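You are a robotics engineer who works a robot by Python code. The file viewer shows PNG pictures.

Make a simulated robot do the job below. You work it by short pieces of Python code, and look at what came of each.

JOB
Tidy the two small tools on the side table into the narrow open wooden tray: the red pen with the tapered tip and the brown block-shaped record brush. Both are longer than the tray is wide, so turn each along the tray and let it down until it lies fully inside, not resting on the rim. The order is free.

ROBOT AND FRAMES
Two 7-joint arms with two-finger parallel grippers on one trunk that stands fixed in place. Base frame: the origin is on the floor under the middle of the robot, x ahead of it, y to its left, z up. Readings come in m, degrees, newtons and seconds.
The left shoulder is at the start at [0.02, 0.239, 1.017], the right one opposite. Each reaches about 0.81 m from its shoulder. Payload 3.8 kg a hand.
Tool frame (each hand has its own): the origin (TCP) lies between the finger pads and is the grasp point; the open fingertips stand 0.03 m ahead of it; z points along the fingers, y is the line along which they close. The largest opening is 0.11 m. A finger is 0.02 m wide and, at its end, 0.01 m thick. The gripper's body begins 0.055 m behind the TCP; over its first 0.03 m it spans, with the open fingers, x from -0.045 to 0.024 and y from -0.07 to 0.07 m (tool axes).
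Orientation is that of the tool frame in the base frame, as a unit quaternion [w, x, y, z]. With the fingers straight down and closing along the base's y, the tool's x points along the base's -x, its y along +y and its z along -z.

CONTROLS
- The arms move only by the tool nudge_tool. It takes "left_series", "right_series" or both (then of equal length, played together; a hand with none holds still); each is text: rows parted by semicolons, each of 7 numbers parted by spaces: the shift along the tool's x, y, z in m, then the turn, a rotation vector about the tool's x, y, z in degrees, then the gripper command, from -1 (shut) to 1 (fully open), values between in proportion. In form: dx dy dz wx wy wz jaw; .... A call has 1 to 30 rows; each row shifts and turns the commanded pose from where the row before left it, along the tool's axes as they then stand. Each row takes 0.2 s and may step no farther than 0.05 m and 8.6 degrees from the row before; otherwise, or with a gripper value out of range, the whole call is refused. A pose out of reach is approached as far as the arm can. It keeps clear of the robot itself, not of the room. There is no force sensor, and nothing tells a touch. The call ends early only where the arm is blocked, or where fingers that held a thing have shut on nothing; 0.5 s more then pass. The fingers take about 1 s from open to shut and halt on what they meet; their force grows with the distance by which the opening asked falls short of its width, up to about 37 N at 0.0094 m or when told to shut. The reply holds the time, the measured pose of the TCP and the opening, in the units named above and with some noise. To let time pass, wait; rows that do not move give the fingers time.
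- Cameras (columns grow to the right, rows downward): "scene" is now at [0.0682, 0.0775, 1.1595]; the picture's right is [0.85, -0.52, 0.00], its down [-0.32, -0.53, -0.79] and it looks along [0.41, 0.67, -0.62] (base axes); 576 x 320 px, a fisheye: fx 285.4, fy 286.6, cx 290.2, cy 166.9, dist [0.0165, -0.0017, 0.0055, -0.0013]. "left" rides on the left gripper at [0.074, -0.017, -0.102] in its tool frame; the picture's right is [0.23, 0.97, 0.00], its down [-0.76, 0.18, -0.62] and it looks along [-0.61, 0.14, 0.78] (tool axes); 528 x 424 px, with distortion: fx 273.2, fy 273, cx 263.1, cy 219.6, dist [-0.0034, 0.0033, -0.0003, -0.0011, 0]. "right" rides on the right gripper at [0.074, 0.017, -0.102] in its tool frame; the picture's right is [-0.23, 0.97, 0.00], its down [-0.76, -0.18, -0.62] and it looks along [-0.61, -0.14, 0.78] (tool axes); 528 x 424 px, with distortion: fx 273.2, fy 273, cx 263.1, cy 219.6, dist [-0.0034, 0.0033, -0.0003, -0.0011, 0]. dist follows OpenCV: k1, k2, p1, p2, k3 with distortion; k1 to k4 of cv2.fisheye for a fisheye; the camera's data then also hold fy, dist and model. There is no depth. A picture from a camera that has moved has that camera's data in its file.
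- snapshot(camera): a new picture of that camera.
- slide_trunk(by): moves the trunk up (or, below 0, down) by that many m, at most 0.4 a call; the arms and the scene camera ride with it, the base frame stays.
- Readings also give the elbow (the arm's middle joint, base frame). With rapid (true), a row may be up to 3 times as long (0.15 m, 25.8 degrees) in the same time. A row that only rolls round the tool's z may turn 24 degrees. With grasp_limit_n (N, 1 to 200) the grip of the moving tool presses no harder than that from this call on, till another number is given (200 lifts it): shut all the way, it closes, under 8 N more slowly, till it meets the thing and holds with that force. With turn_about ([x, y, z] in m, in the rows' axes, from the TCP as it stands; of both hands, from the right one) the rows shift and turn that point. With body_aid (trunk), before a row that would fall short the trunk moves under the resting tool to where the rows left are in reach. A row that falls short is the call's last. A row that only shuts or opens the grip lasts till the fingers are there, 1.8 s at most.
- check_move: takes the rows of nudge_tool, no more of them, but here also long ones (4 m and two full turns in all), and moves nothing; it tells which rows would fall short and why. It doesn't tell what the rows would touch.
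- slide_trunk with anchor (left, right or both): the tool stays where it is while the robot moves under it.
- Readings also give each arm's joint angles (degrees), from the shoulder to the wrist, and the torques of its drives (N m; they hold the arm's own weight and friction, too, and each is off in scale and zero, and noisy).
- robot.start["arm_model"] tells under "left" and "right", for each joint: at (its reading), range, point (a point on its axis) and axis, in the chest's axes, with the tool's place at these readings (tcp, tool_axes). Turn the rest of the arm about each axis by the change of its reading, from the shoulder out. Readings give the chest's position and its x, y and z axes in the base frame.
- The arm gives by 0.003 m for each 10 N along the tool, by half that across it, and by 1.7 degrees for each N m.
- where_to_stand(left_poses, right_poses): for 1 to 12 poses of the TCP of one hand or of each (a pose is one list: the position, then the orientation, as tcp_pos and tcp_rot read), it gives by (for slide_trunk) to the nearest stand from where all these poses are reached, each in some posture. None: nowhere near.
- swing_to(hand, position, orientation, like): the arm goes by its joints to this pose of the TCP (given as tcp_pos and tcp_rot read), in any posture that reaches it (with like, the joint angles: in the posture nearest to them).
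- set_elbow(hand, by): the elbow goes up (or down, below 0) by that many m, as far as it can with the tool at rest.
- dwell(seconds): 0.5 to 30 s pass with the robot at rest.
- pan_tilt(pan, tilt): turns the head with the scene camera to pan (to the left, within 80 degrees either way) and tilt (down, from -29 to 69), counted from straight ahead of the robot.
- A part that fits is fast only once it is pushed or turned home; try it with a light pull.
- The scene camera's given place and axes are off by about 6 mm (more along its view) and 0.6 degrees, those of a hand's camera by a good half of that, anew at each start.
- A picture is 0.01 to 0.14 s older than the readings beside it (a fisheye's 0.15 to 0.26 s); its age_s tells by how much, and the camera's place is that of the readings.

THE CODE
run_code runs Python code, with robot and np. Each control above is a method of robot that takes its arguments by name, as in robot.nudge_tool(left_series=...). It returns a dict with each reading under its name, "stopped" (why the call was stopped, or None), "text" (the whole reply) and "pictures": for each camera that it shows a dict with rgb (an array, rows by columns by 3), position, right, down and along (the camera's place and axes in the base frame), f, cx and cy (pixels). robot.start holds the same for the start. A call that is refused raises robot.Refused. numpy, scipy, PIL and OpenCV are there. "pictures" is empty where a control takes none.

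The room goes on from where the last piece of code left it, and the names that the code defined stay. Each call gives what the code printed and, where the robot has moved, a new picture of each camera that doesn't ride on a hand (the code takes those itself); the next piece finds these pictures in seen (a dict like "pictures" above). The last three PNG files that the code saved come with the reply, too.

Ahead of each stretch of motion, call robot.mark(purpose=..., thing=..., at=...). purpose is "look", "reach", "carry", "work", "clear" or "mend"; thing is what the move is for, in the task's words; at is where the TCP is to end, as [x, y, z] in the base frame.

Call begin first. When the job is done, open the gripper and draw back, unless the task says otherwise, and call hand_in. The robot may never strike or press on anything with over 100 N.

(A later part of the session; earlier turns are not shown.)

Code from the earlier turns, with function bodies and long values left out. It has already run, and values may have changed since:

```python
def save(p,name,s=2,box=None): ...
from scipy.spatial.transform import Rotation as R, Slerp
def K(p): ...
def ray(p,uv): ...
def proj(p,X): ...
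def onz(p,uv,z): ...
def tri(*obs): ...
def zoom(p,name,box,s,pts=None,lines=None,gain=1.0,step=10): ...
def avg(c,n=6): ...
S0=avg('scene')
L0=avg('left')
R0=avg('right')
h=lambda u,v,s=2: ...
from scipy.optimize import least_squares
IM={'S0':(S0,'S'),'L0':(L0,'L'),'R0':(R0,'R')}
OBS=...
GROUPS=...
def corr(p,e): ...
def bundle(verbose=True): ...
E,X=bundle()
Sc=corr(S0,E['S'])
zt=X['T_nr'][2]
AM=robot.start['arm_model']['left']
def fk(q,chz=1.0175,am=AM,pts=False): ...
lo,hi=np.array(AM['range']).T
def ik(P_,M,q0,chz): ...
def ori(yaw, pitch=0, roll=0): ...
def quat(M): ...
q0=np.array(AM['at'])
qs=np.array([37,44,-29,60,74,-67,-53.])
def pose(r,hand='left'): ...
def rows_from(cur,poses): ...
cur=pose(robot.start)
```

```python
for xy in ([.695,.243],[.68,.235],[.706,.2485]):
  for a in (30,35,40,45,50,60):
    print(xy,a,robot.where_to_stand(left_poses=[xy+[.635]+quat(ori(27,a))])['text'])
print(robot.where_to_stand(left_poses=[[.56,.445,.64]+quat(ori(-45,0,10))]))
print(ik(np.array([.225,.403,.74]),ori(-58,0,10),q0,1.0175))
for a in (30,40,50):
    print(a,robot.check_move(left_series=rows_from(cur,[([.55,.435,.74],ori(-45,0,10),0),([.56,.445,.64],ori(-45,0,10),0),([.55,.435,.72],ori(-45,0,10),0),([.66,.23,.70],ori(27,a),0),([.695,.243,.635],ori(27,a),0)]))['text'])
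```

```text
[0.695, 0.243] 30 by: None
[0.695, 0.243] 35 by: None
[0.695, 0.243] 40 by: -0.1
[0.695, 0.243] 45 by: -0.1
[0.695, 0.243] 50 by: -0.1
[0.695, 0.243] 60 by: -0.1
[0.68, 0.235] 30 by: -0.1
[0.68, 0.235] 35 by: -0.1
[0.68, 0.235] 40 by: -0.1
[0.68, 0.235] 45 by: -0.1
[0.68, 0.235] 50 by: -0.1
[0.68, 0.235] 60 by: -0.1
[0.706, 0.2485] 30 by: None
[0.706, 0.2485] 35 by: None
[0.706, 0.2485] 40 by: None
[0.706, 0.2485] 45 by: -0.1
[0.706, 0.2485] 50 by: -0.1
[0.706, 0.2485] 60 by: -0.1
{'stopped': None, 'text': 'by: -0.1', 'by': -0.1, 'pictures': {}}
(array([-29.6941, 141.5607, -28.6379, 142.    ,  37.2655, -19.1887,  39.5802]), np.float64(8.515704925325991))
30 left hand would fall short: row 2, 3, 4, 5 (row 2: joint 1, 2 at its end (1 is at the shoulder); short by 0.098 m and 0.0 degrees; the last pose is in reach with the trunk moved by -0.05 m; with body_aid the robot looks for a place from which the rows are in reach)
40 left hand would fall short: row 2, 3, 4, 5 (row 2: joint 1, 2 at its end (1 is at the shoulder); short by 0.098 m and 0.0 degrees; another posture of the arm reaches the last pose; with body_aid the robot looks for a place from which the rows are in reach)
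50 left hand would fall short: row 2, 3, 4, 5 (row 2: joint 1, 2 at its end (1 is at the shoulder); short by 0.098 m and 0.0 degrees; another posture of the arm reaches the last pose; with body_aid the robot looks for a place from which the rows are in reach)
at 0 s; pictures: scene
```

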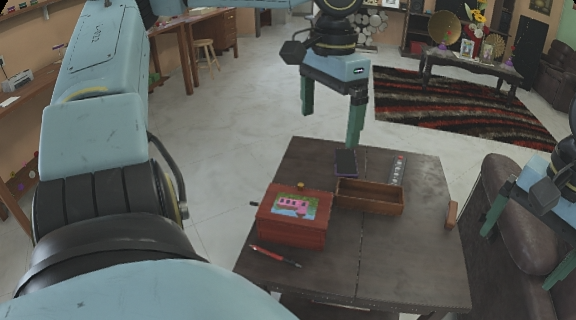

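```python
Pp=np.array([.243,.412,.765]);Mp=ori(-58,0,2)
for seed in ([0,60,-30,135,50,-70,0],[0,75,-35,135,50,-70,0],[-10,45,-20,135,50,-80,-20],[20,70,-50,135,50,-70,0]):
    q,e=ik(Pp,Mp,np.array(seed,float),1.0175)
    print(q.round(0),round(e,2),'elbow',fk(q,pts=True)[2][3])
    print(np.array([np.r_[fk(q0+(q-q0)*t)[0],fk(q0+(q-q0)*t)[1][:,2]] for t in np.linspace(0,1,7)]))
```

```text
[ -26.   59.   29.  137.   68. -108.  -30.] 0.0 elbow [-0.0252  0.5224  0.8681]
[[ 0.3409  0.3917  0.9527  0.0004  0.0005 -1.    ]
 [ 0.3276  0.4015  0.9147 -0.0186 -0.0008 -0.9998]
 [ 0.3137  0.408   0.8789 -0.0222 -0.0016 -0.9998]
 [ 0.2988  0.4118  0.8457 -0.0144 -0.0014 -0.9999]
 [ 0.2824  0.4133  0.8155  0.0003  0.001  -1.    ]
 [ 0.264   0.4133  0.7885  0.0168  0.0072 -0.9998]
 [ 0.243   0.412   0.765   0.0296  0.0185 -0.9994]]
[ 15. 108. -41. 137.  82. -60. -17.] 0.0 elbow [0.0199 0.5512 1.1025]
[[ 0.3409  0.3917  0.9527  0.0004  0.0005 -1.    ]
 [ 0.3312  0.4094  0.9183  0.006   0.04   -0.9992]
 [ 0.3181  0.4222  0.8845  0.0098  0.0664 -0.9977]
 [ 0.3021  0.4294  0.8517  0.0134  0.0782 -0.9968]
 [ 0.284   0.4302  0.8204  0.0178  0.0746 -0.9971]
 [ 0.2641  0.4244  0.7913  0.0233  0.0548 -0.9982]
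 [ 0.243   0.412   0.765   0.0296  0.0185 -0.9994]]
[ -23.   55.   28.  137.   66. -112.  -31.] 0.0 elbow [-0.0225  0.512   0.8491]
[[ 0.3409  0.3917  0.9527  0.0004  0.0005 -1.    ]
 [ 0.3267  0.4035  0.9154 -0.0174  0.0003 -0.9998]
 [ 0.3124  0.4113  0.8799 -0.0197  0.0009 -0.9998]
 [ 0.2975  0.4155  0.8467 -0.0107  0.0023 -0.9999]
 [ 0.2815  0.4167  0.8163  0.0044  0.0052 -1.    ]
 [ 0.2636  0.4154  0.789   0.0199  0.0105 -0.9997]
 [ 0.243   0.412   0.765   0.0296  0.0185 -0.9994]]
[ 29. 104. -51. 137.  81. -66. -18.] 0.0 elbow [0.0083 0.5568 1.0772]
[[ 0.3409  0.3917  0.9527  0.0004  0.0005 -1.    ]
 [ 0.3278  0.4147  0.9203  0.0051  0.0419 -0.9991]
 [ 0.3123  0.4305  0.8874  0.007   0.068  -0.9977]
 [ 0.2953  0.4383  0.8545  0.009   0.0784 -0.9969]
 [ 0.2778  0.4376  0.8224  0.013   0.0734 -0.9972]
 [ 0.2603  0.4286  0.7922  0.0199  0.0533 -0.9984]
 [ 0.243   0.412   0.765   0.0296  0.0185 -0.9994]]
at 0 s; pictures: none, as the robot has not moved
```

```python
def ikfix(P_,M,q0,chz,i,val):
    def f(q):
        p,m=fk(q,chz); return np.r_[(p-P_)*1000,np.degrees(R.from_matrix(m@M.T).as_rotvec())*3,(q[i]-val)]
    s=least_squares(f,q0); return s.x,np.linalg.norm(s.fun)
q,e=ikfix(Pp,Mp,np.array([-26,59,29,137,68,-108,-30.]),1.0175,1,66);print(q,e)
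def show(r):
    for k in ['stopped','time','left_tcp_pos','left_tcp_rot','left_grip_width','left_joint angles','left_joint torques','left_elbow','chest position']: print(k,r.get(k))
if e<0.1:
    robot.mark(purpose='reach',thing='red pen',at=[.2415,.413,.634])
    r=robot.swing_to(hand='left',position=Pp.tolist(),orientation=quat(Mp),like=q.tolist()); show(r)
    L1=avg('left'); save(L1,'a.png',3)
```

```text
[-35.3974  66.      32.7519 137.1048  71.1712 -99.8087 -26.4095] 1.6307267438016667e-12
stopped None
time 2.3
left_tcp_pos [0.243, 0.4117, 0.7645]
left_tcp_rot [0.008, 0.482, 0.876, 0.016]
left_grip_width 0.1101
left_joint angles [-35.2, 65.8, 32.7, 137.1, 71.0, -100.1, -26.2]
left_joint torques [2.92, 9.83, 5.39, 2.1, 0.04, -0.15, 0.05]
left_elbow [-0.0288, 0.5426, 0.9075]
chest position [-0.0006, -0.0001, 1.0174]
at 2 s; pictures: scene, a.png
```

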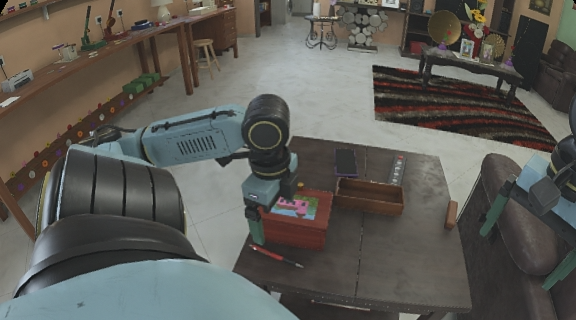

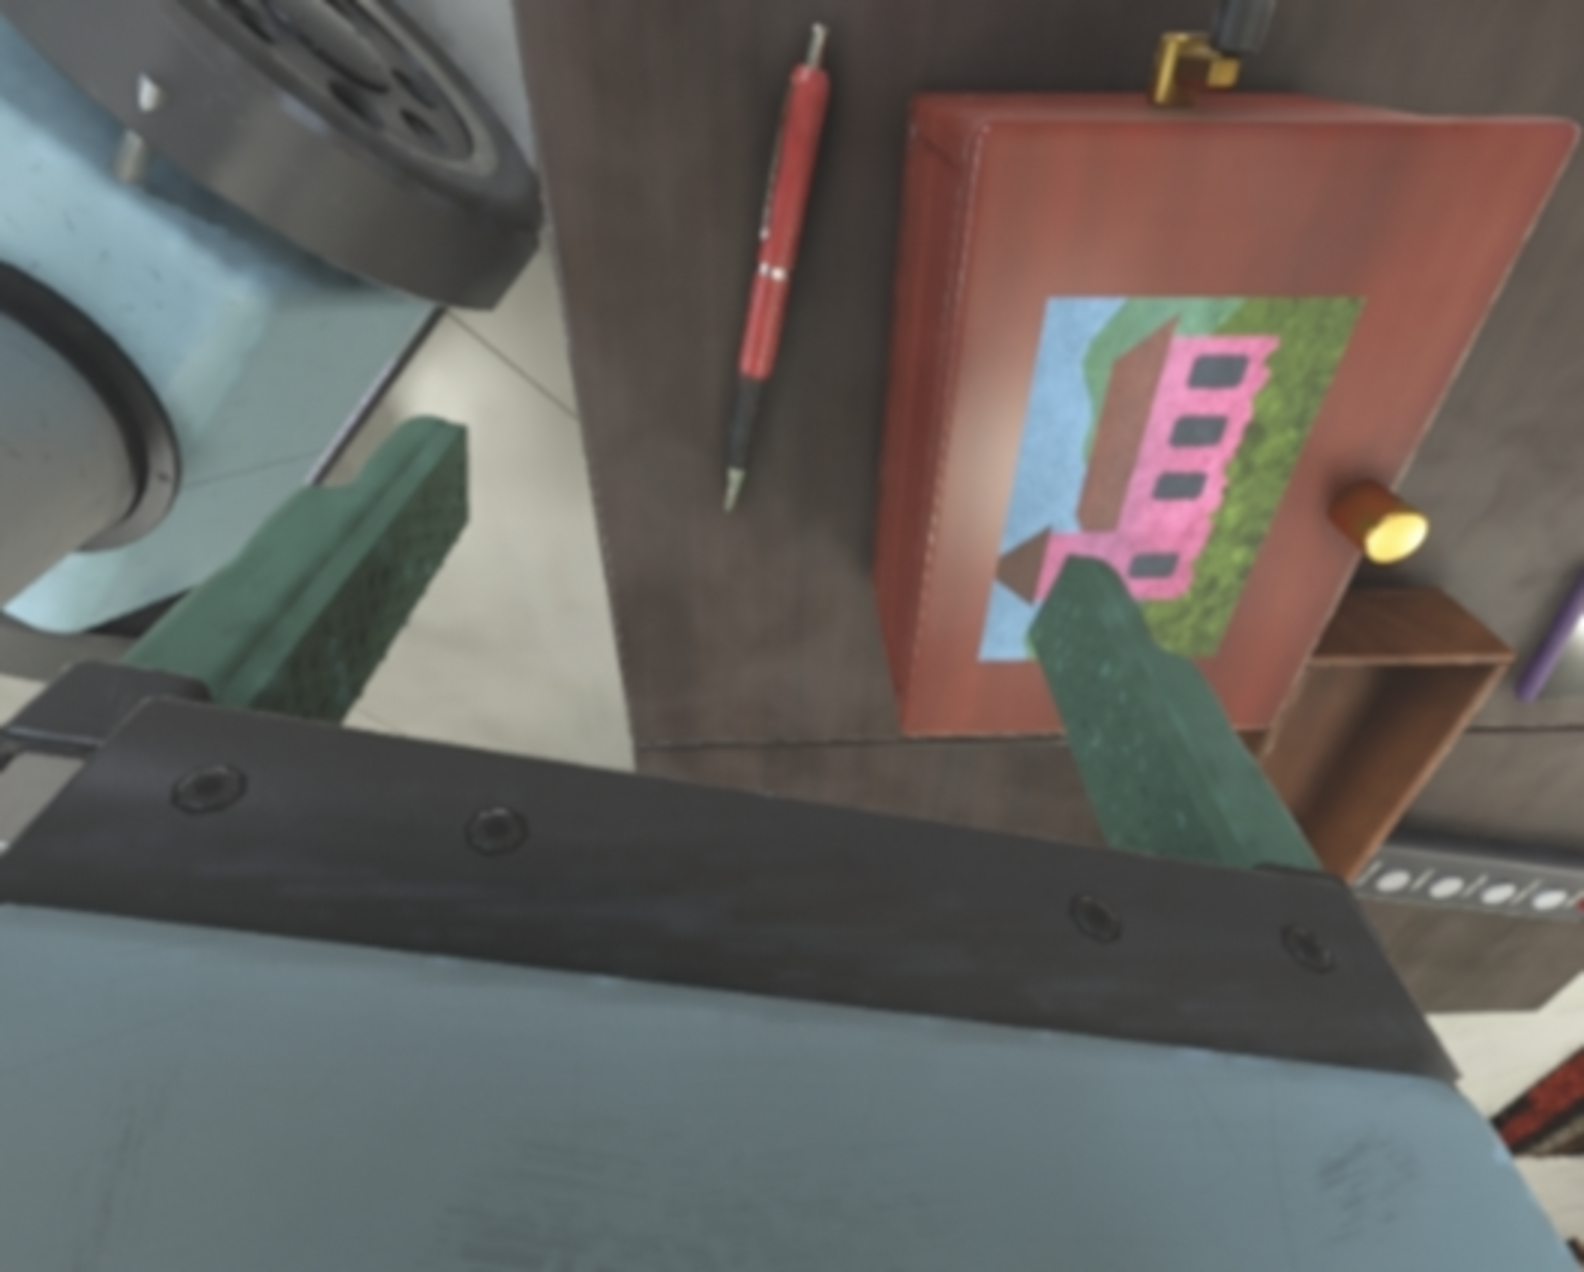

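```python
IM['L1']=(L1,'L')
def add(k,d,s):
    for n,uv in d.items(): OBS.setdefault(n,{})[k]=h(*uv,s)
OBS['penend']={'S0':(248.6,244.6)};OBS['penred']={'S0':(282.8,258.3)};OBS['bnl']={'S0':(254.7,216)}
OBS['pentip'].pop('S0')
add('L1',{'pentip':(728,513),'penend':(820,25),'penred':(754,378),'pic_nl':(1047,297),'pic_fl':(1366,296),'pic_nr':(979,661),'pic_fr':(1215,656),'knob':(1397,537),'bfl':(1583,120),'bnl':(983,124),'bnr':(903,736),'tfl':(1516,656),'btn':(1393,881),'btn2':(1446,887),'btn3':(1498,893)},3)
GROUPS[2].append('bnl')
OBS['tnr']['R0']=(486.8,159.6);OBS['tfr']['R0']=(516.8,185.2);OBS['T_tnrb']['R0']=(469.5,149);OBS['T_tnrb'].pop('L0')
E,X=bundle()
L1c=corr(L1,E['L']);zt=X['T_nr'][2]
for uv in [(820,25),(772,272),(728,513),(757,270),(787,274),(742,374),(768,378),(782,140),(817,146)]: print(uv,onz(L1c,h(*uv,3),zt+.005))
print('box bottom',onz(L1c,h(913,95,3),zt),onz(L1c,h(874,575,3),zt))
# fingertips check
p,M=pose(r)
tips=[p+M@np.array([sx*.01,sy*y,.03]) for sx in(-1,1) for sy in(-1,1) for y in (.055,.065)]
zoom(L1c,'a.png',(100,100,420,260),5,pts=tips,gain=1.3)
```

```text
S [0.0024 0.0005 0.0017] [0.4046 0.2343 0.063 ]
L [ 0.0025  0.0006 -0.0043] [ 0.1902 -0.0487 -0.1847]
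R [-0.     -0.0021  0.0004] [ 0.223  -0.0702 -0.1226]
tnr [0.5877 0.3445 0.6448] {'S0': [0.4, 0.2], 'L0': [-0.2, -0.2], 'R0': [0.4, 0.1]}
tfr [0.6435 0.3997 0.6451] {'S0': [-0.3, -0.6], 'L0': [0.1, 0.3], 'R0': [-0.5, -0.4]}
tnl [0.4547 0.4758 0.645 ] {'S0': [0.1, 0.2], 'L0': [0.1, 0.1]}
tfl [0.5103 0.5309 0.645 ] {'S0': [0.1, -0.4], 'L0': [0.1, -0.0], 'L1': [-0.1, -0.0]}
T_tnrb [0.5917 0.3464 0.5995] {'S0': [0.1, 0.0], 'R0': [0.0, -0.0]}
T_nr [0.5277 0.0419 0.5995] {'S0': [-0.2, 0.1], 'L0': [-0.1, 0.2], 'R0': [0.0, -0.1]}
T_fl [0.5529 0.8469 0.5995] {'S0': [-0.7, -0.2], 'L0': [-0.3, 0.1]}
T_sf [0.7489 0.6509 0.5995] {'S0': [0.4, 0.1], 'L0': [0.3, -0.1]}
T_sn [0.3332 0.2361 0.5995] {'S0': [-0.4, 0.1], 'L0': [-0.2, 0.2]}
pentip [0.279  0.356  0.6061] {'L0': [0.1, 0.1], 'L1': [-0.1, -0.0]}
knob [0.3632 0.5042 0.7035] {'S0': [0.2, 0.1], 'L0': [0.4, 0.1], 'L1': [-0.1, 0.1]}
bfr [0.4262 0.4541 0.6868] {'S0': [0.0, -0.1], 'L0': [-0.0, -0.1]}
bnr [0.3417 0.3713 0.687 ] {'S0': [-0.3, -0.2], 'L0': [-0.5, 0.5], 'L1': [-0.2, -0.5]}
bfl [0.311  0.5677 0.6863] {'S0': [-0.8, -0.1], 'L0': [0.0, -0.8], 'L1': [0.3, 0.5]}
pic_nr [0.3347 0.4057 0.687 ] {'S0': [0.3, 0.2], 'L0': [-0.1, 0.1], 'L1': [-0.0, -0.2]}
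pic_nl [0.2641 0.4756 0.6868] {'S0': [0.3, 0.7], 'L0': [-0.1, -0.4], 'L1': [0.4, 0.1]}
pic_fr [0.3833 0.4553 0.687 ] {'S0': [-0.0, -0.1], 'L0': [-0.4, 0.2], 'L1': [-0.0, -0.4]}
pic_fl [0.3134 0.5251 0.6866] {'S0': [0.4, 0.1], 'L0': [0.5, -0.3], 'L1': [0.1, 0.2]}
btn [0.669  0.4469 0.6196] {'S0': [-0.0, -0.1], 'L0': [0.0, 0.1], 'L1': [-0.1, -0.0]}
btn2 [0.6962 0.4649 0.6197] {'S0': [0.0, 0.1], 'L0': [0.2, 0.1], 'L1': [-0.0, 0.1]}
btn3 [0.724  0.483  0.6194] {'S0': [-0.0, 0.1], 'L0': [0.1, 0.1], 'L1': [-0.1, 0.0]}
br_nr [0.6703 0.2187 0.6297] {'S0': [0.2, -0.1], 'L0': [0.1, -0.1]}
br_nl [0.657  0.238  0.6281] {'S0': [-0.2, 0.2], 'L0': [-0.1, 0.2]}
penend [0.2009 0.4748 0.6084] {'S0': [0.3, -0.1], 'L1': [-0.0, -0.1]}
penred [0.2508 0.3989 0.6101] {'S0': [0.3, -0.2], 'L1': [-0.1, -0.1]}
bnl [0.2289 0.4841 0.6867] {'S0': [0.0, -0.4], 'L1': [-0.1, 0.0]}
(820, 25) [0.2012 0.4749 0.6045]
(772, 272) [0.2339 0.4244 0.6045]
(728, 513) [0.2798 0.3554 0.6045]
(757, 270) [0.2303 0.4216 0.6045]
(787, 274) [0.2375 0.4272 0.6045]
(742, 374) [0.2487 0.3957 0.6045]
(768, 378) [0.2555 0.4007 0.6045]
(782, 140) [0.2121 0.4503 0.6045]
(817, 146) [0.2199 0.4562 0.6045]
box bottom [0.2303 0.4829 0.5995] [0.3408 0.3734 0.5995]
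at 2 s; pictures: a.png
```

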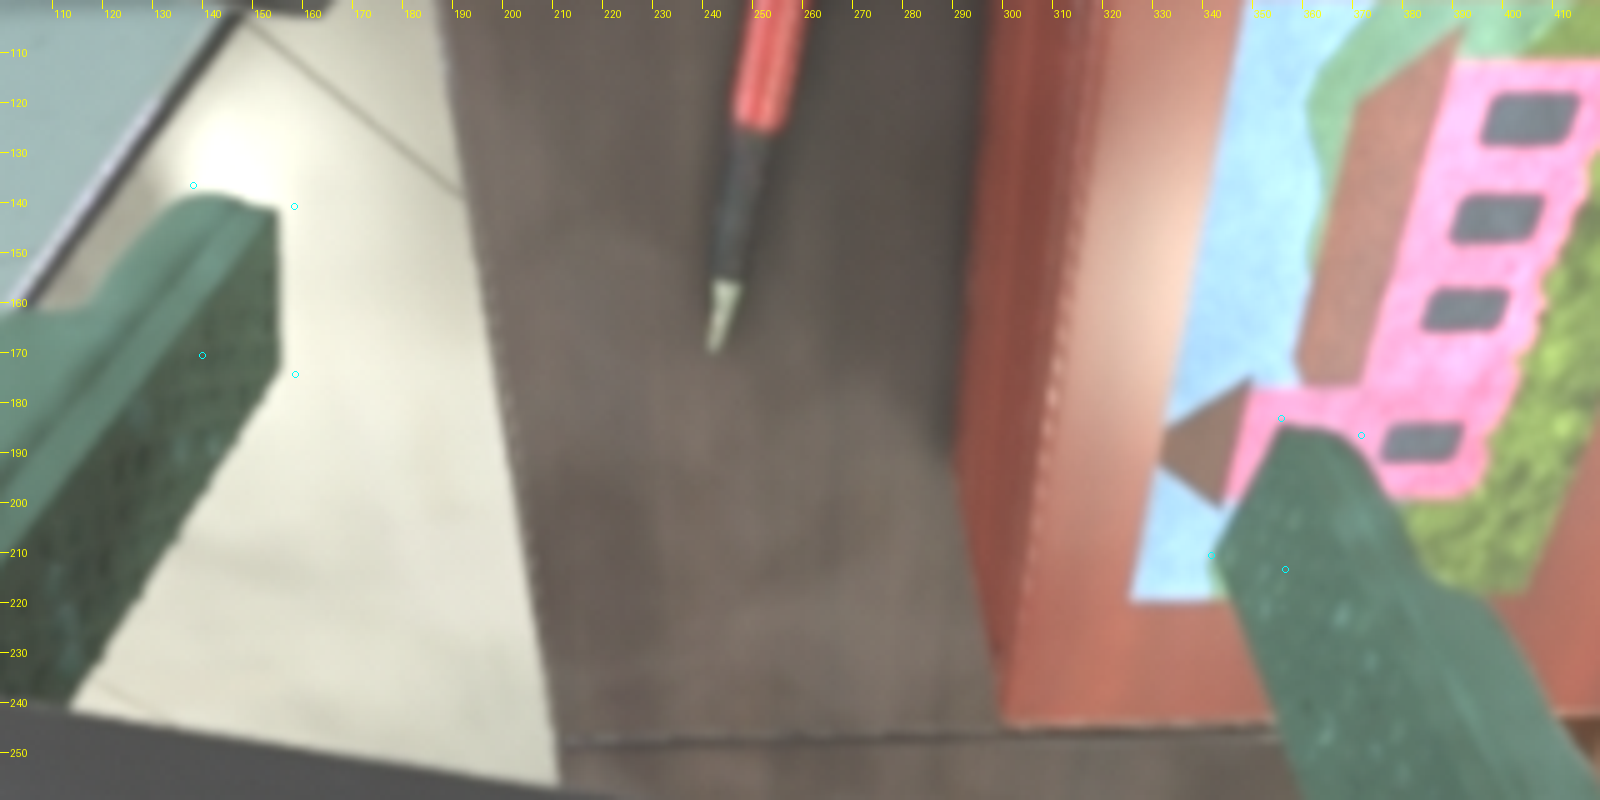

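```python
p1,M1=pose(r)
FT=np.array([p1+M1@np.array(v) for v in [(.01,-.055,.03),(-.01,-.055,.03),(.01,.055,.03),(-.01,.055,.03)]]);FTuv=np.array([(155.2,141),(156,174),(355.8,184),(342.3,211)])
def bundle(verbose=True):
    names=list(OBS); cams=['S','L','R']
    X0=np.array([tri(*[(IM[k][0],uv) for k,uv in OBS[n].items()])[0] for n in names])
    sig={'S':np.array([.004,.004,.006]+[np.radians(.45)]*3),'L':np.array([.0022,.0022,.0035]+[np.radians(.25)]*3)};sig['R']=sig['L']
    def f(x,det=False):
        E={c:x[6*i:6*i+6] for i,c in enumerate(cams)}; X=dict(zip(names,x[18:].reshape(-1,3)))
        r=[];D={}
        for k,(p,c) in IM.items():
            ns=[n for n in names if k in OBS[n]]
            if not ns: continue
            d=proj(corr(p,E[c]),[X[n] for n in ns])-np.array([OBS[n][k] for n in ns])
            r+=list(d.ravel()/0.6)
            for n,dd in zip(ns,d): D.setdefault(n,{})[k]=dd.round(1).tolist()
        d=proj(corr(L1,E['L']),FT)-FTuv; r+=list(d.ravel()/1.0); D['ft']=d
        for c in cams: r+=list(E[c]/sig[c])
        for g in GROUPS:
            z=np.array([X[n][2] for n in g]); r+=list((z-z.mean())/0.0007)
        return (E,X,D) if det else np.array(r)
    s=least_squares(f,np.r_[np.zeros(18),X0.ravel()],loss='soft_l1',f_scale=2,x_scale=0.005)
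    E,X,D=f(s.x,True)
    if verbose:
        for c in cams: print(c,E[c][:3],np.degrees(E[c][3:]))
        for n in names: print(n,X[n],D[n])
        print(D['ft'].ravel())
    return E,X
OBS['T_bnl']={'S0':(258,238.5),'L1':h(913,95,3)};OBS['T_bnr']={'S0':(322,250.5),'L1':h(874,575,3),'L0':h(497,138)}
OBS['T_sn']['L1']=h(634,748,3)
GROUPS[1]+=['T_bnl','T_bnr']
E,X=bundle()
L1c=corr(L1,E['L']);zt=X['T_nr'][2]
for uv in [(820,25),(772,272),(728,513)]: print(uv,onz(L1c,h(*uv,3),zt+.005))
zoom(L1c,'a.png',(210,0,320,180),7,gain=1.3)
```

```text
S [0.0031 0.0007 0.0037] [0.3087 0.1977 0.0374]
L [ 0.0034  0.0004 -0.0025] [ 0.2943 -0.1118 -0.2769]
R [ 0.0004 -0.0026  0.0016] [ 0.2661 -0.0696 -0.174 ]
tnr [0.5877 0.3449 0.6432] {'S0': [0.3, 0.2], 'L0': [-0.1, -0.2], 'R0': [0.3, 0.2]}
tfr [0.6434 0.4001 0.6435] {'S0': [-0.4, -0.6], 'L0': [0.1, 0.4], 'R0': [-0.5, -0.4]}
tnl [0.4547 0.476  0.6434] {'S0': [0.0, 0.2], 'L0': [0.1, 0.1]}
tfl [0.5101 0.5309 0.6433] {'S0': [0.0, -0.4], 'L0': [0.1, -0.0], 'L1': [-0.1, -0.0]}
T_tnrb [0.591  0.3461 0.5989] {'S0': [0.1, -0.0], 'R0': [0.0, -0.0]}
T_nr [0.5276 0.0425 0.5988] {'S0': [-0.2, 0.1], 'L0': [-0.2, 0.2], 'R0': [0.1, -0.0]}
T_fl [0.5513 0.8446 0.5989] {'S0': [-0.7, -0.3], 'L0': [-0.3, 0.1]}
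T_sf [0.7466 0.6497 0.5989] {'S0': [0.3, 0.0], 'L0': [0.2, -0.1]}
T_sn [0.3333 0.2361 0.599 ] {'S0': [-0.4, 0.1], 'L0': [-0.4, 0.1], 'L1': [0.3, -0.1]}
pentip [0.2793 0.3563 0.6053] {'L0': [0.2, 0.3], 'L1': [-0.3, -0.0]}
knob [0.3632 0.5041 0.7024] {'S0': [0.2, 0.0], 'L0': [0.3, 0.1], 'L1': [-0.1, 0.0]}
bfr [0.4261 0.4542 0.6856] {'S0': [-0.0, -0.2], 'L0': [-0.1, -0.1]}
bnr [0.3419 0.3716 0.6859] {'S0': [-0.4, -0.3], 'L0': [-0.5, 0.5], 'L1': [-0.3, -0.5]}
bfl [0.3113 0.5673 0.6852] {'S0': [-0.8, -0.2], 'L0': [-0.2, -0.7], 'L1': [0.3, 0.3]}
pic_nr [0.335  0.4059 0.6859] {'S0': [0.2, 0.1], 'L0': [-0.1, 0.2], 'L1': [-0.1, -0.2]}
pic_nl [0.2646 0.4755 0.6859] {'S0': [0.3, 0.5], 'L0': [-0.2, -0.2], 'L1': [0.3, -0.1]}
pic_fr [0.3832 0.4554 0.6859] {'S0': [-0.1, -0.3], 'L0': [-0.4, 0.1], 'L1': [-0.0, -0.3]}
pic_fl [0.3136 0.5248 0.6856] {'S0': [0.4, -0.0], 'L0': [0.3, -0.2], 'L1': [0.0, 0.1]}
btn [0.6692 0.4472 0.6171] {'S0': [-0.0, -0.0], 'L0': [0.0, 0.1], 'L1': [-0.0, -0.0]}
btn2 [0.6964 0.4652 0.6171] {'S0': [0.0, 0.2], 'L0': [0.1, 0.0], 'L1': [0.0, 0.1]}
btn3 [0.7243 0.4833 0.6168] {'S0': [-0.0, 0.2], 'L0': [0.1, 0.1], 'L1': [0.0, 0.1]}
br_nr [0.6704 0.2192 0.6282] {'S0': [0.2, -0.1], 'L0': [0.1, -0.1]}
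br_nl [0.6571 0.2384 0.6266] {'S0': [-0.2, 0.2], 'L0': [-0.1, 0.2]}
penend [0.2016 0.4747 0.6067] {'S0': [0.3, -0.1], 'L1': [-0.1, -0.1]}
penred [0.2514 0.3989 0.6085] {'S0': [0.4, -0.2], 'L1': [-0.1, -0.1]}
bnl [0.2296 0.484  0.6855] {'S0': [0.1, -0.6], 'L1': [-0.1, -0.0]}
T_bnl [0.2308 0.4829 0.5991] {'S0': [0.5, 0.8], 'L1': [0.1, -0.1]}
T_bnr [0.3424 0.3733 0.5987] {'S0': [-0.1, 0.6], 'L0': [0.5, -0.7], 'L1': [0.5, 1.0]}
[ 0.7284 -0.3158  0.2184  0.5537  0.0022 -0.1414 -0.6894  0.4437]
(820, 25) [0.2018 0.4748 0.6038]
(772, 272) [0.2344 0.4245 0.6038]
(728, 513) [0.2801 0.3559 0.6038]
at 2 s; pictures: a.png
```

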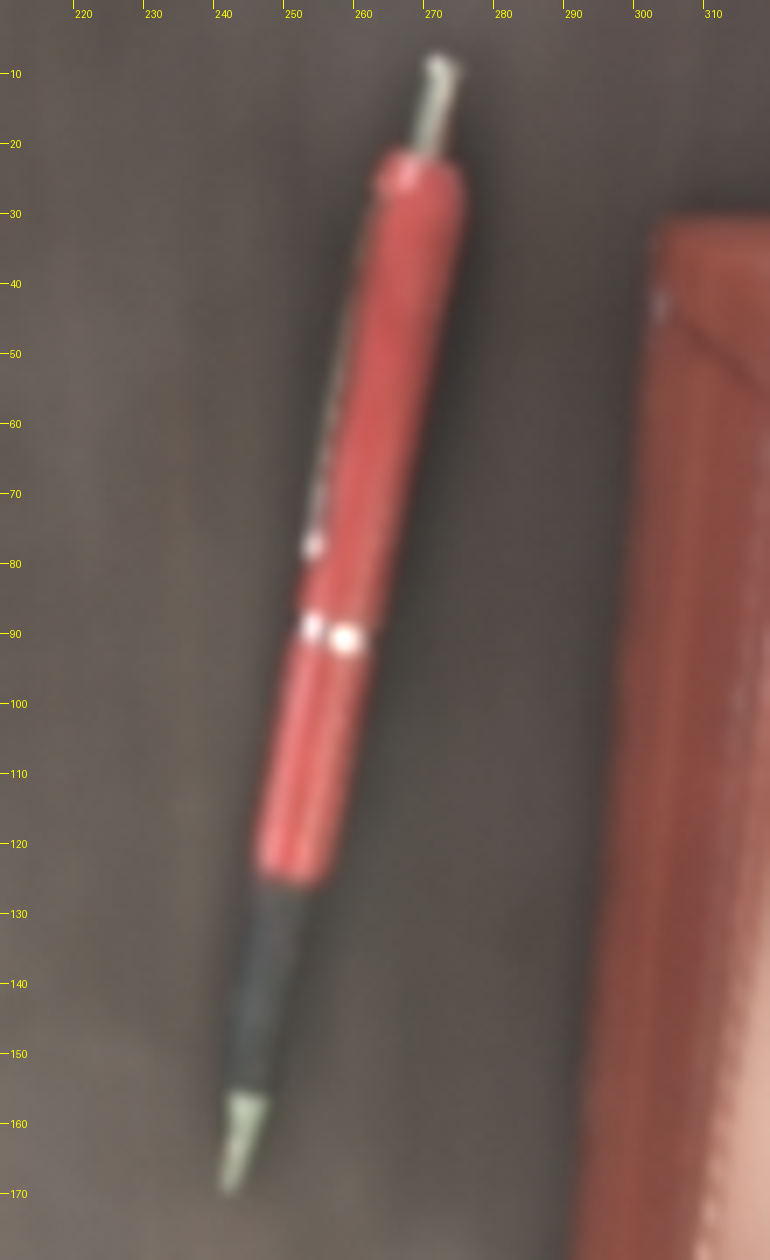

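```python
from scipy.interpolate import PchipInterpolator
def tip2tcp(t,M): return np.array(t)-0.03*M[:,2]
def path(cur,wps,g0):
    # wps: (row index, tcp pos, M, opening)
    ts=[0]+[w[0] for w in wps];Ps=np.array([cur[0]]+[w[1] for w in wps])
    rv=np.array([[0,0,0]]+[R.from_matrix(w[2]@cur[1].T).as_rotvec() for w in wps])
    T=[-1]+ts+[ts[-1]+1];Y=np.c_[Ps,rv];Y=np.r_[Y[:1],Y,Y[-1:]]
    f=PchipInterpolator(T,Y);out=[]
    for t in range(1,ts[-1]+1):
        y=f(t);g=[w[3] for w in wps if w[0]>=t][0]
        out.append((y[:3],R.from_rotvec(y[3:]).as_matrix()@cur[1],g))
    return out
def state(n=6):
    rs=[robot.snapshot(camera='left') for i in range(n)]
    if 'left_tcp_pos' not in rs[0]: return pose(r)
    ps=[pose(x) for x in rs]
    return np.mean([p[0] for p in ps],0),R.from_matrix([p[1] for p in ps]).mean().as_matrix()
cur=state();print(cur)
Mg=ori(-56.7,0,6);Tg=np.array([.2427,.4130,.6025])
Pg=tip2tcp(Tg,Mg)
wps=[(5,tip2tcp([.2415,.4115,.700],ori(-57,0,3.5)),ori(-57,0,3.5),.023),(10,Pg-0.022*Mg[:,2],Mg,.023)]
rows=rows_from(cur,path(cur,wps,.11))
c=robot.check_move(left_series=rows);print(c['text'])
print(robot.check_move(left_series=rows_from(cur,[(Pg,Mg,.02),([.25,.40,.745],Mg,0),([.55,.435,.74],ori(-45,0,10),0),([.56,.445,.64],ori(-45,0,10),0)]))['text'])
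```

```text
(array([0.243 , 0.4117, 0.7645]), array([[-0.5352,  0.8442,  0.0294],
       [ 0.8447,  0.5348,  0.0203],
       [ 0.0014,  0.0357, -0.9994]]))
every row is in reach
every row is in reach
at 2 s; pictures: scene
```

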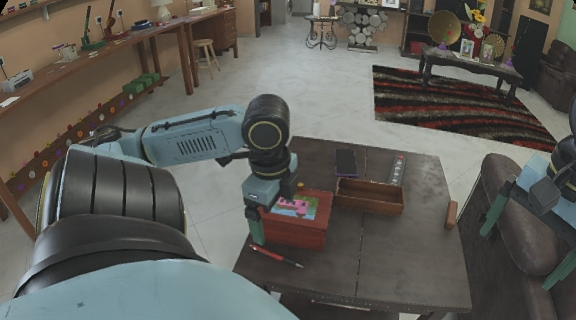

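```python
robot.mark(purpose='reach',thing='red pen',at=Pg.tolist())
r=robot.nudge_tool(left_series=rows);show(r)
L2=avg('left');cur=state();print('tip',cur[0]+.03*cur[1][:,2], 'err',cur[0]-wps[-1][1])
zoom(corr(L2,E['L']),'a.png',(0,0,528,424),3,pts=[X['pentip'],X['penend'],X['penred'],Tg,X['bnr'],X['pic_nr'],X['pic_nl']],step=20)
```

```text
stopped None
time 4.8
left_tcp_pos [0.2387, 0.4088, 0.655]
left_tcp_rot [0.026, 0.478, 0.877, 0.043]
left_grip_width 0.0232
left_joint angles [-36.9, 60.8, 13.3, 131.2, 49.9, -83.6, -27.3]
left_joint torques [2.19, 9.13, 4.89, 3.48, -0.06, -0.11, 0.06]
left_elbow [-0.0484, 0.5266, 0.8783]
chest position [-0.0007, -0.0002, 1.0174]
tip [0.2413 0.4103 0.6252] err [ 0.0005 -0.0012  0.0008]
at 5 s; pictures: scene, a.png
```

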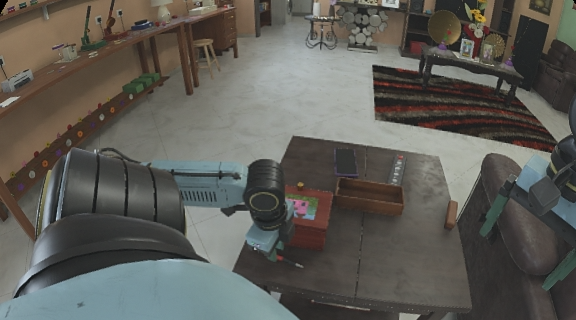

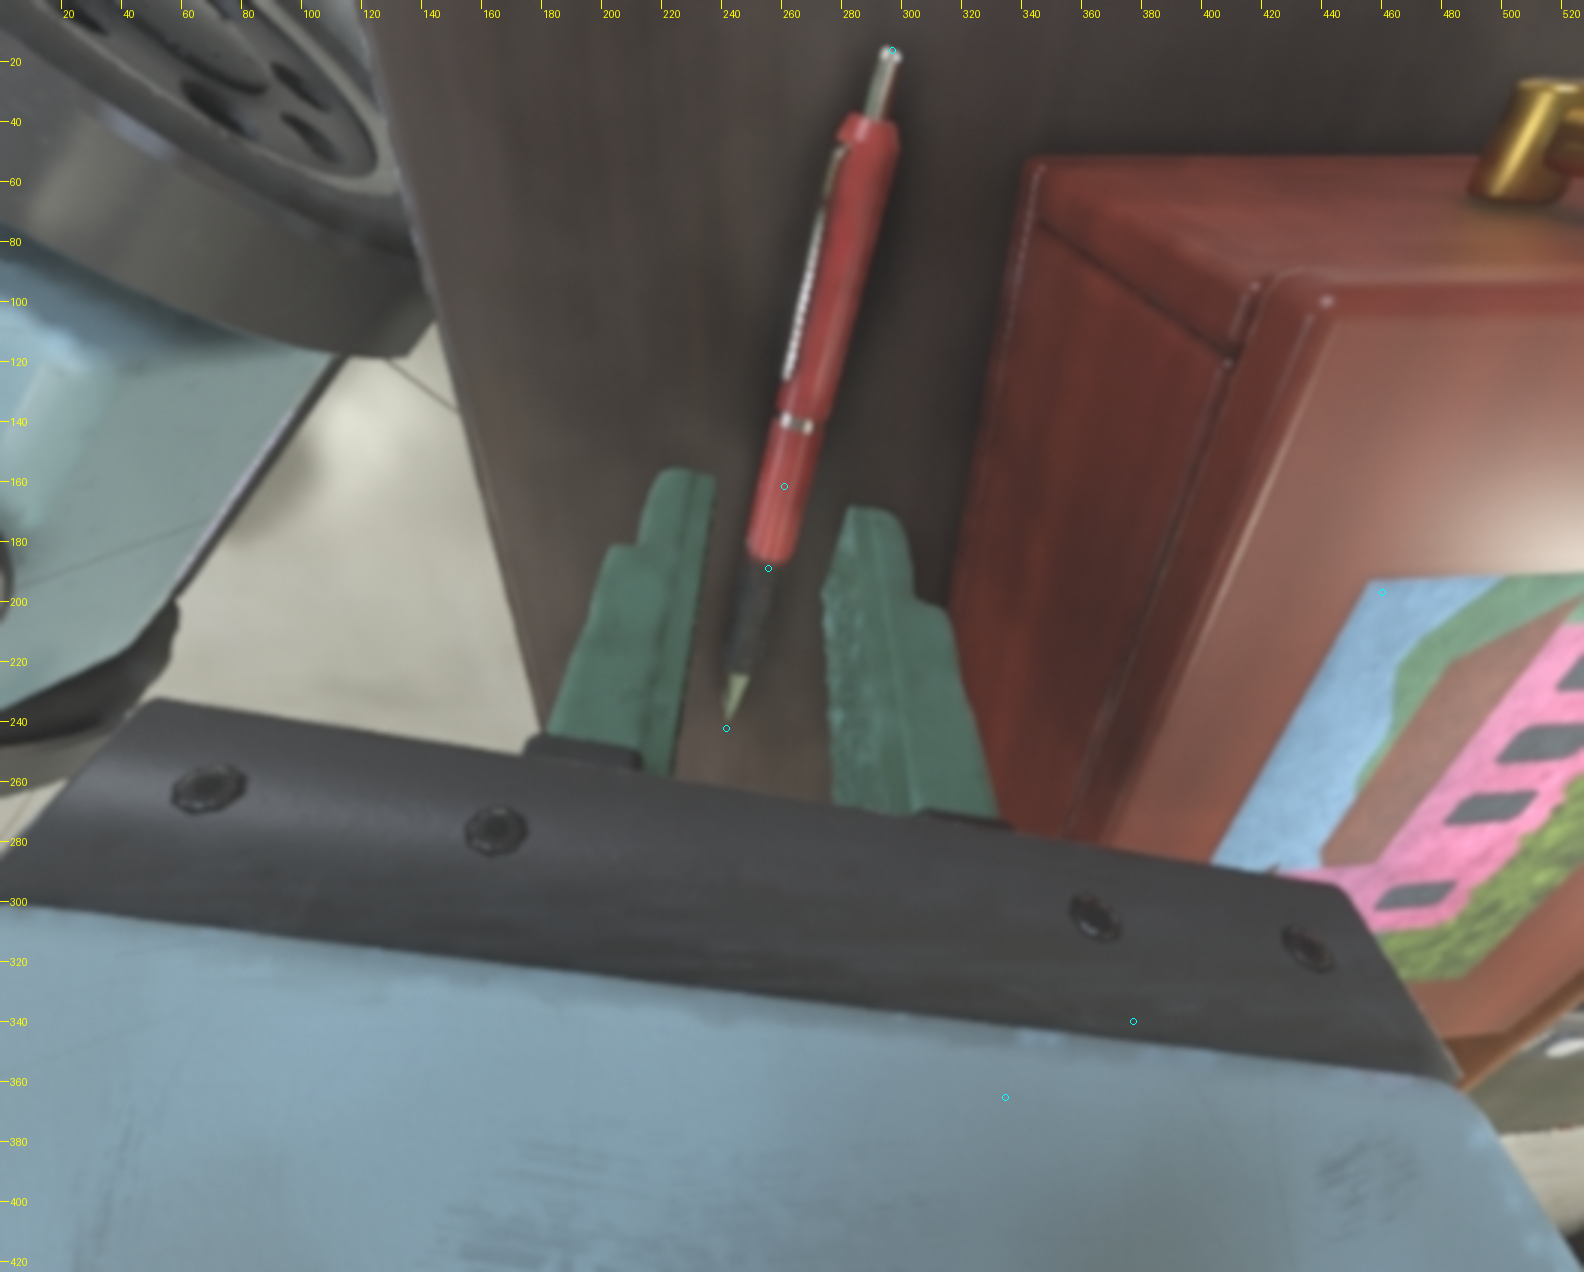

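```python
IM['L2']=(L2,'L')
add('L2',{'pentip':(727,725),'penend':(891,48),'penred':(768,563),'pic_nl':(1370,580),'T_bnl':(1028,155)},3)
OBS['ring']={'L1':h(772,272,3),'L2':h(797,424,3)}
OBS['w1']={'L1':h(1218,371,3),'L0':h(698,148),'S0':(281.6,200)}
OBS['w3']={'L1':h(1179,486,3),'L0':h(655.5,176),'L2':h(1491,807,3),'S0':(293.4,202.7)}
OBS['w4']={'L1':h(1153,566,3),'L0':h(622,196),'L2':h(1416,895,3),'S0':(303,203.8)}
GROUPS[2]+=['w1','w3','w4']
E,X=bundle()
```

```text
S [0.0041 0.0015 0.0014] [0.2602 0.2022 0.0626]
L [ 0.0034  0.0004 -0.0021] [ 0.3148 -0.2543 -0.3148]
R [-0.0009 -0.0021  0.0021] [ 0.216  -0.2219 -0.1948]
tnr [0.5897 0.3434 0.6409] {'S0': [0.3, 0.2], 'L0': [-0.1, -0.2], 'R0': [0.3, 0.2]}
tfr [0.6457 0.3988 0.6411] {'S0': [-0.4, -0.6], 'L0': [0.1, 0.4], 'R0': [-0.5, -0.4]}
tnl [0.4561 0.4752 0.641 ] {'S0': [-0.1, 0.2], 'L0': [0.0, 0.1]}
tfl [0.5118 0.5304 0.641 ] {'S0': [0.0, -0.5], 'L0': [0.1, 0.0], 'L1': [-0.1, -0.0]}
T_tnrb [0.5927 0.3443 0.5967] {'S0': [0.1, -0.0], 'R0': [0.0, -0.0]}
T_nr [0.5291 0.0394 0.5968] {'S0': [-0.2, 0.1], 'L0': [-0.1, 0.1], 'R0': [-0.0, 0.0]}
T_fl [0.5527 0.8442 0.5967] {'S0': [-0.7, -0.2], 'L0': [-0.3, 0.1]}
T_sf [0.7487 0.6489 0.5968] {'S0': [0.3, 0.0], 'L0': [0.2, -0.1]}
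T_sn [0.3338 0.2341 0.5969] {'S0': [-0.5, 0.1], 'L0': [-0.6, 0.0], 'L1': [0.4, -0.2]}
pentip [0.2798 0.3552 0.603 ] {'L0': [0.2, 0.3], 'L1': [0.1, -0.1], 'L2': [-0.3, 0.1]}
knob [0.3641 0.5037 0.7008] {'S0': [0.1, -0.1], 'L0': [0.3, 0.2], 'L1': [-0.2, 0.0]}
bfr [0.4276 0.4536 0.6829] {'S0': [-0.1, -0.2], 'L0': [-0.1, -0.0]}
bnr [0.343  0.3703 0.6835] {'S0': [-0.4, -0.2], 'L0': [-0.8, 0.7], 'L1': [-0.2, -0.9]}
bfl [0.3124 0.5678 0.6826] {'S0': [-0.8, -0.3], 'L0': [-0.1, -0.3], 'L1': [0.2, 0.2]}
pic_nr [0.336  0.4049 0.6835] {'S0': [0.2, 0.1], 'L0': [-0.3, 0.3], 'L1': [-0.1, -0.6]}
pic_nl [0.2652 0.4753 0.6828] {'S0': [0.3, 0.7], 'L0': [-0.3, -0.1], 'L1': [0.1, -0.7], 'L2': [0.1, 0.3]}
pic_fr [0.3847 0.4547 0.6834] {'S0': [-0.1, -0.3], 'L0': [-0.6, 0.4], 'L1': [-0.1, -0.6]}
pic_fl [0.3147 0.5249 0.683 ] {'S0': [0.4, -0.0], 'L0': [0.3, 0.1], 'L1': [-0.1, -0.0]}
btn [0.6717 0.446  0.6145] {'S0': [-0.0, -0.0], 'L0': [-0.0, 0.0], 'L1': [-0.0, -0.0]}
btn2 [0.6991 0.4641 0.6145] {'S0': [0.0, 0.2], 'L0': [0.1, 0.0], 'L1': [0.0, 0.1]}
btn3 [0.7272 0.4823 0.614 ] {'S0': [0.0, 0.3], 'L0': [0.1, 0.0], 'L1': [0.0, 0.1]}
br_nr [0.6729 0.2168 0.6259] {'S0': [0.2, -0.2], 'L0': [0.1, -0.2]}
br_nl [0.6596 0.2362 0.6242] {'S0': [-0.2, 0.1], 'L0': [-0.1, 0.2]}
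penend [0.2014 0.4744 0.6043] {'S0': [0.2, -0.2], 'L1': [0.2, -0.3], 'L2': [-0.2, 0.1]}
penred [0.2519 0.3979 0.6051] {'S0': [0.4, -0.0], 'L1': [0.2, -0.4], 'L2': [-0.2, 0.2]}
bnl [0.23   0.4838 0.6828] {'S0': [0.1, -0.5], 'L1': [-0.1, -0.0]}
T_bnl [0.2306 0.4828 0.5969] {'S0': [0.2, 0.6], 'L1': [0.3, -0.7], 'L2': [-0.1, 0.3]}
T_bnr [0.343  0.372  0.5965] {'S0': [-0.2, 0.5], 'L0': [0.5, -0.8], 'L1': [0.6, 1.0]}
ring [0.234 0.424 0.604] {'L1': [0.0, -0.0], 'L2': [-0.0, 0.0]}
w1 [0.3065 0.494  0.6833] {'S0': [0.2, 0.2], 'L0': [0.3, 0.7], 'L1': [-0.4, -0.3]}
w3 [0.327  0.474  0.6822] {'S0': [0.3, -0.2], 'L0': [-0.2, 0.1], 'L1': [-0.1, -1.1], 'L2': [0.1, 0.6]}
w4 [0.3433 0.4577 0.6824] {'S0': [0.4, 0.2], 'L0': [-0.1, 0.2], 'L1': [-0.1, -1.5], 'L2': [0.1, 0.7]}
[ 1.3638 -0.5186  0.8436  0.4108  1.0097 -0.2039  0.2369  0.4628]
at 5 s; pictures: none, as the robot has not moved
```

```python
a,b=X['penend'],X['pentip'];Tg=a+(b-a)*0.52;Tg[2]=0.6003
Pg=tip2tcp(Tg,Mg)
ps=path(cur,[(3,Pg,Mg,.022)],.023)
robot.mark(purpose='reach',thing='red pen',at=Pg.tolist())
r=robot.nudge_tool(left_series=rows_from(cur,[(p,m,.023) for p,m,g in ps]+[(Pg,Mg,.023),(Pg,Mg,0)]),grasp_limit_n=15);show(r)
L3=avg('left');cur=state();print('tip',cur[0]+.03*cur[1][:,2], 'err',cur[0]-Pg)
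zoom(corr(L3,E['L']),'a.png',(120,0,400,300),4,pts=[X['pentip'],X['penend'],X['penred'],X['ring'],X['T_bnl']],step=20)
```

```text
stopped None
time 7.1
left_tcp_pos [0.2402, 0.4111, 0.6322]
left_tcp_rot [0.024, 0.474, 0.879, 0.048]
left_grip_width 0.0089
left_joint angles [-34.9, 59.9, 8.5, 128.0, 46.8, -81.0, -27.5]
left_joint torques [1.08, 8.1, 4.97, 2.85, -0.39, 0.09, 0.04]
left_elbow [-0.0448, 0.5198, 0.8674]
chest position [-0.0007, -0.0004, 1.0174]
tip [0.2428 0.4129 0.6024] err [0.0006 0.0004 0.0021]
at 7 s; pictures: scene, a.png
```

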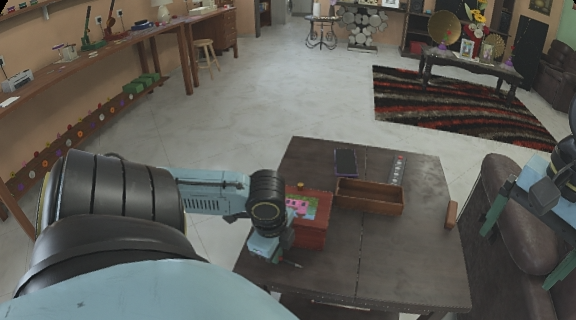

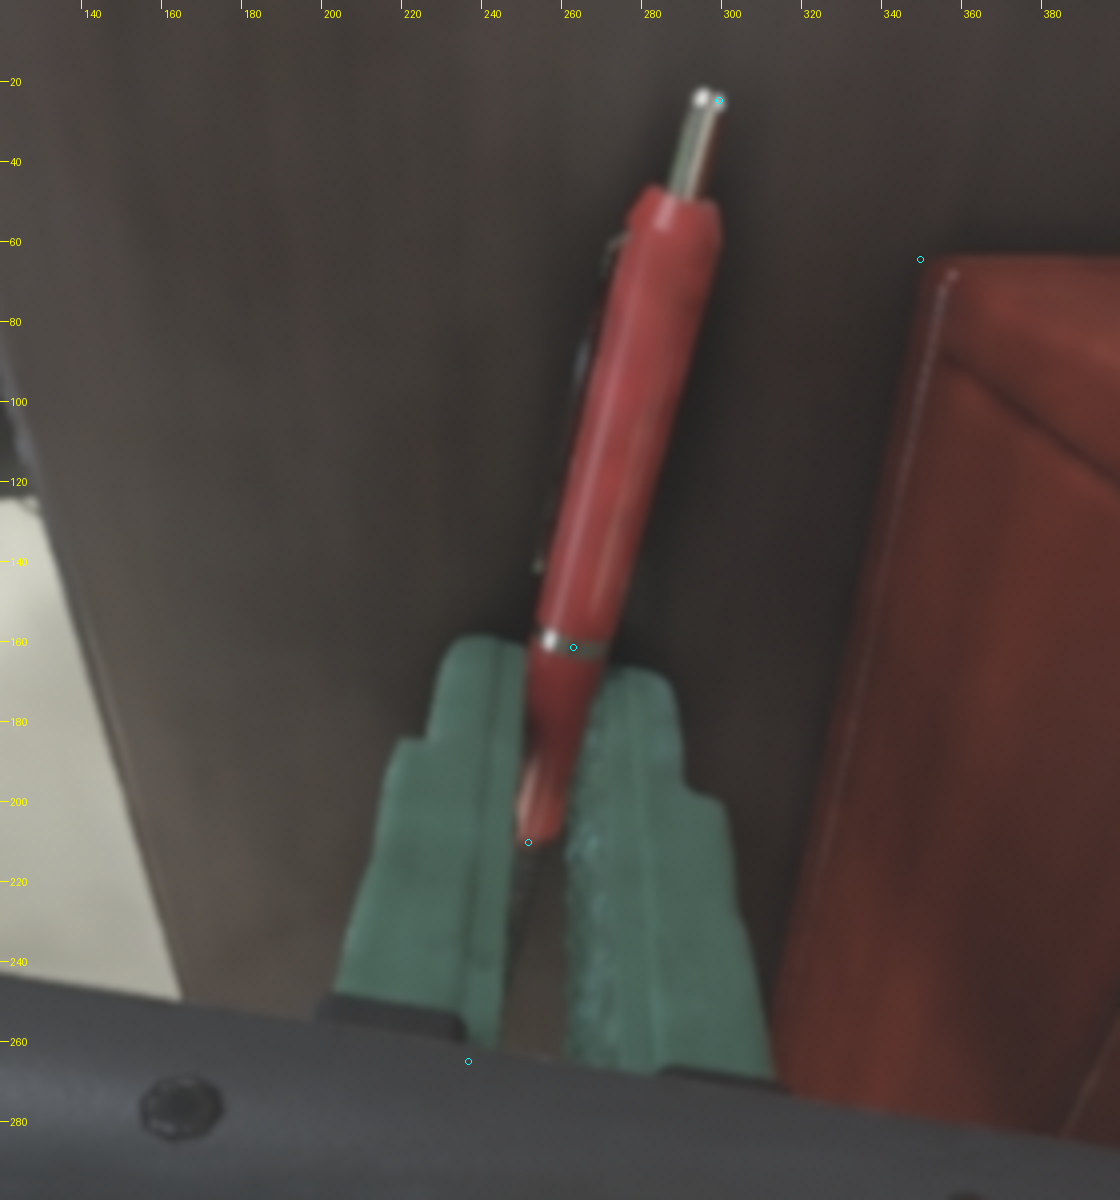

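```python
def trayframe():
    u=(X['tnr']-X['tnl'])+(X['tfr']-X['tfl']);u[2]=0;u/=np.linalg.norm(u);v=np.cross([0,0,1],u)
    c=(X['tnr']+X['tnl']+X['tfr']+X['tfl'])/4
    return c,u,v
C,U,V=trayframe();yawT=np.degrees(np.arctan2(U[1],U[0]));print(C,yawT)
def T(u,v,z): p=C+U*u+V*v;p[2]=z;return p
Mh=ori(yawT+3,0,12)
tip0=cur[0]+.03*cur[1][:,2]
Ma=ori(-56.7,0,5);Mb=ori(-55,0,4);Mc=ori(-50,0,7);Md=ori(-44,0,11)
wps=[(2,cur[0]-0.018*cur[1][:,2],cur[1],0),(4,tip2tcp([.240,.409,.680],Ma),Ma,0),(6,tip2tcp([.270,.405,.725],Mb),Mb,0),(9,tip2tcp([.385,.415,.735],Mc),Mc,0),(12,tip2tcp([.50,.436,.715],Md),Md,0),(14,tip2tcp(T(-.006,.003,.685),Mh),Mh,0)]
rows=rows_from(cur,path(cur,wps,0))
c=robot.check_move(left_series=rows);print(c['text'])
if 'every row is in reach' in c['text']:
    robot.mark(purpose='carry',thing='red pen',at=tip2tcp(T(-.006,.017,.608),Mh).tolist())
    r=robot.nudge_tool(left_series=rows);show(r)
    L4=avg('left');cur=state();print('tip',cur[0]+.03*cur[1][:,2], 'err',cur[0]-wps[-1][1])
    zoom(corr(L4,E['L']),'a.png',(0,0,528,424),3,pts=[X[k] for k in ['tnr','tnl','tfr','tfl','btn','bfr']],step=20)
```

```text
[0.5508 0.437  0.641 ] -44.553522074346866
every row is in reach
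stopped stopped in row 14 (left hand): the held thing left the tool; the commanded pose is now the measured one
time 11.0
left_tcp_pos [0.5444, 0.4394, 0.7106]
left_tcp_rot [0.039, 0.351, 0.931, 0.096]
left_grip_width 0.0
left_joint angles [47.5, 41.6, -34.4, 70.6, 42.8, -93.2, -32.1]
left_joint torques [14.09, 6.84, 5.47, 4.06, -0.22, 0.1, 0.08]
left_elbow [0.2217, 0.4431, 0.864]
chest position [-0.0006, -0.0002, 1.0176]
tip [0.5486 0.4439 0.6812] err [-0.0001  0.0008 -0.0037]
at 11 s; pictures: scene, a.png
```

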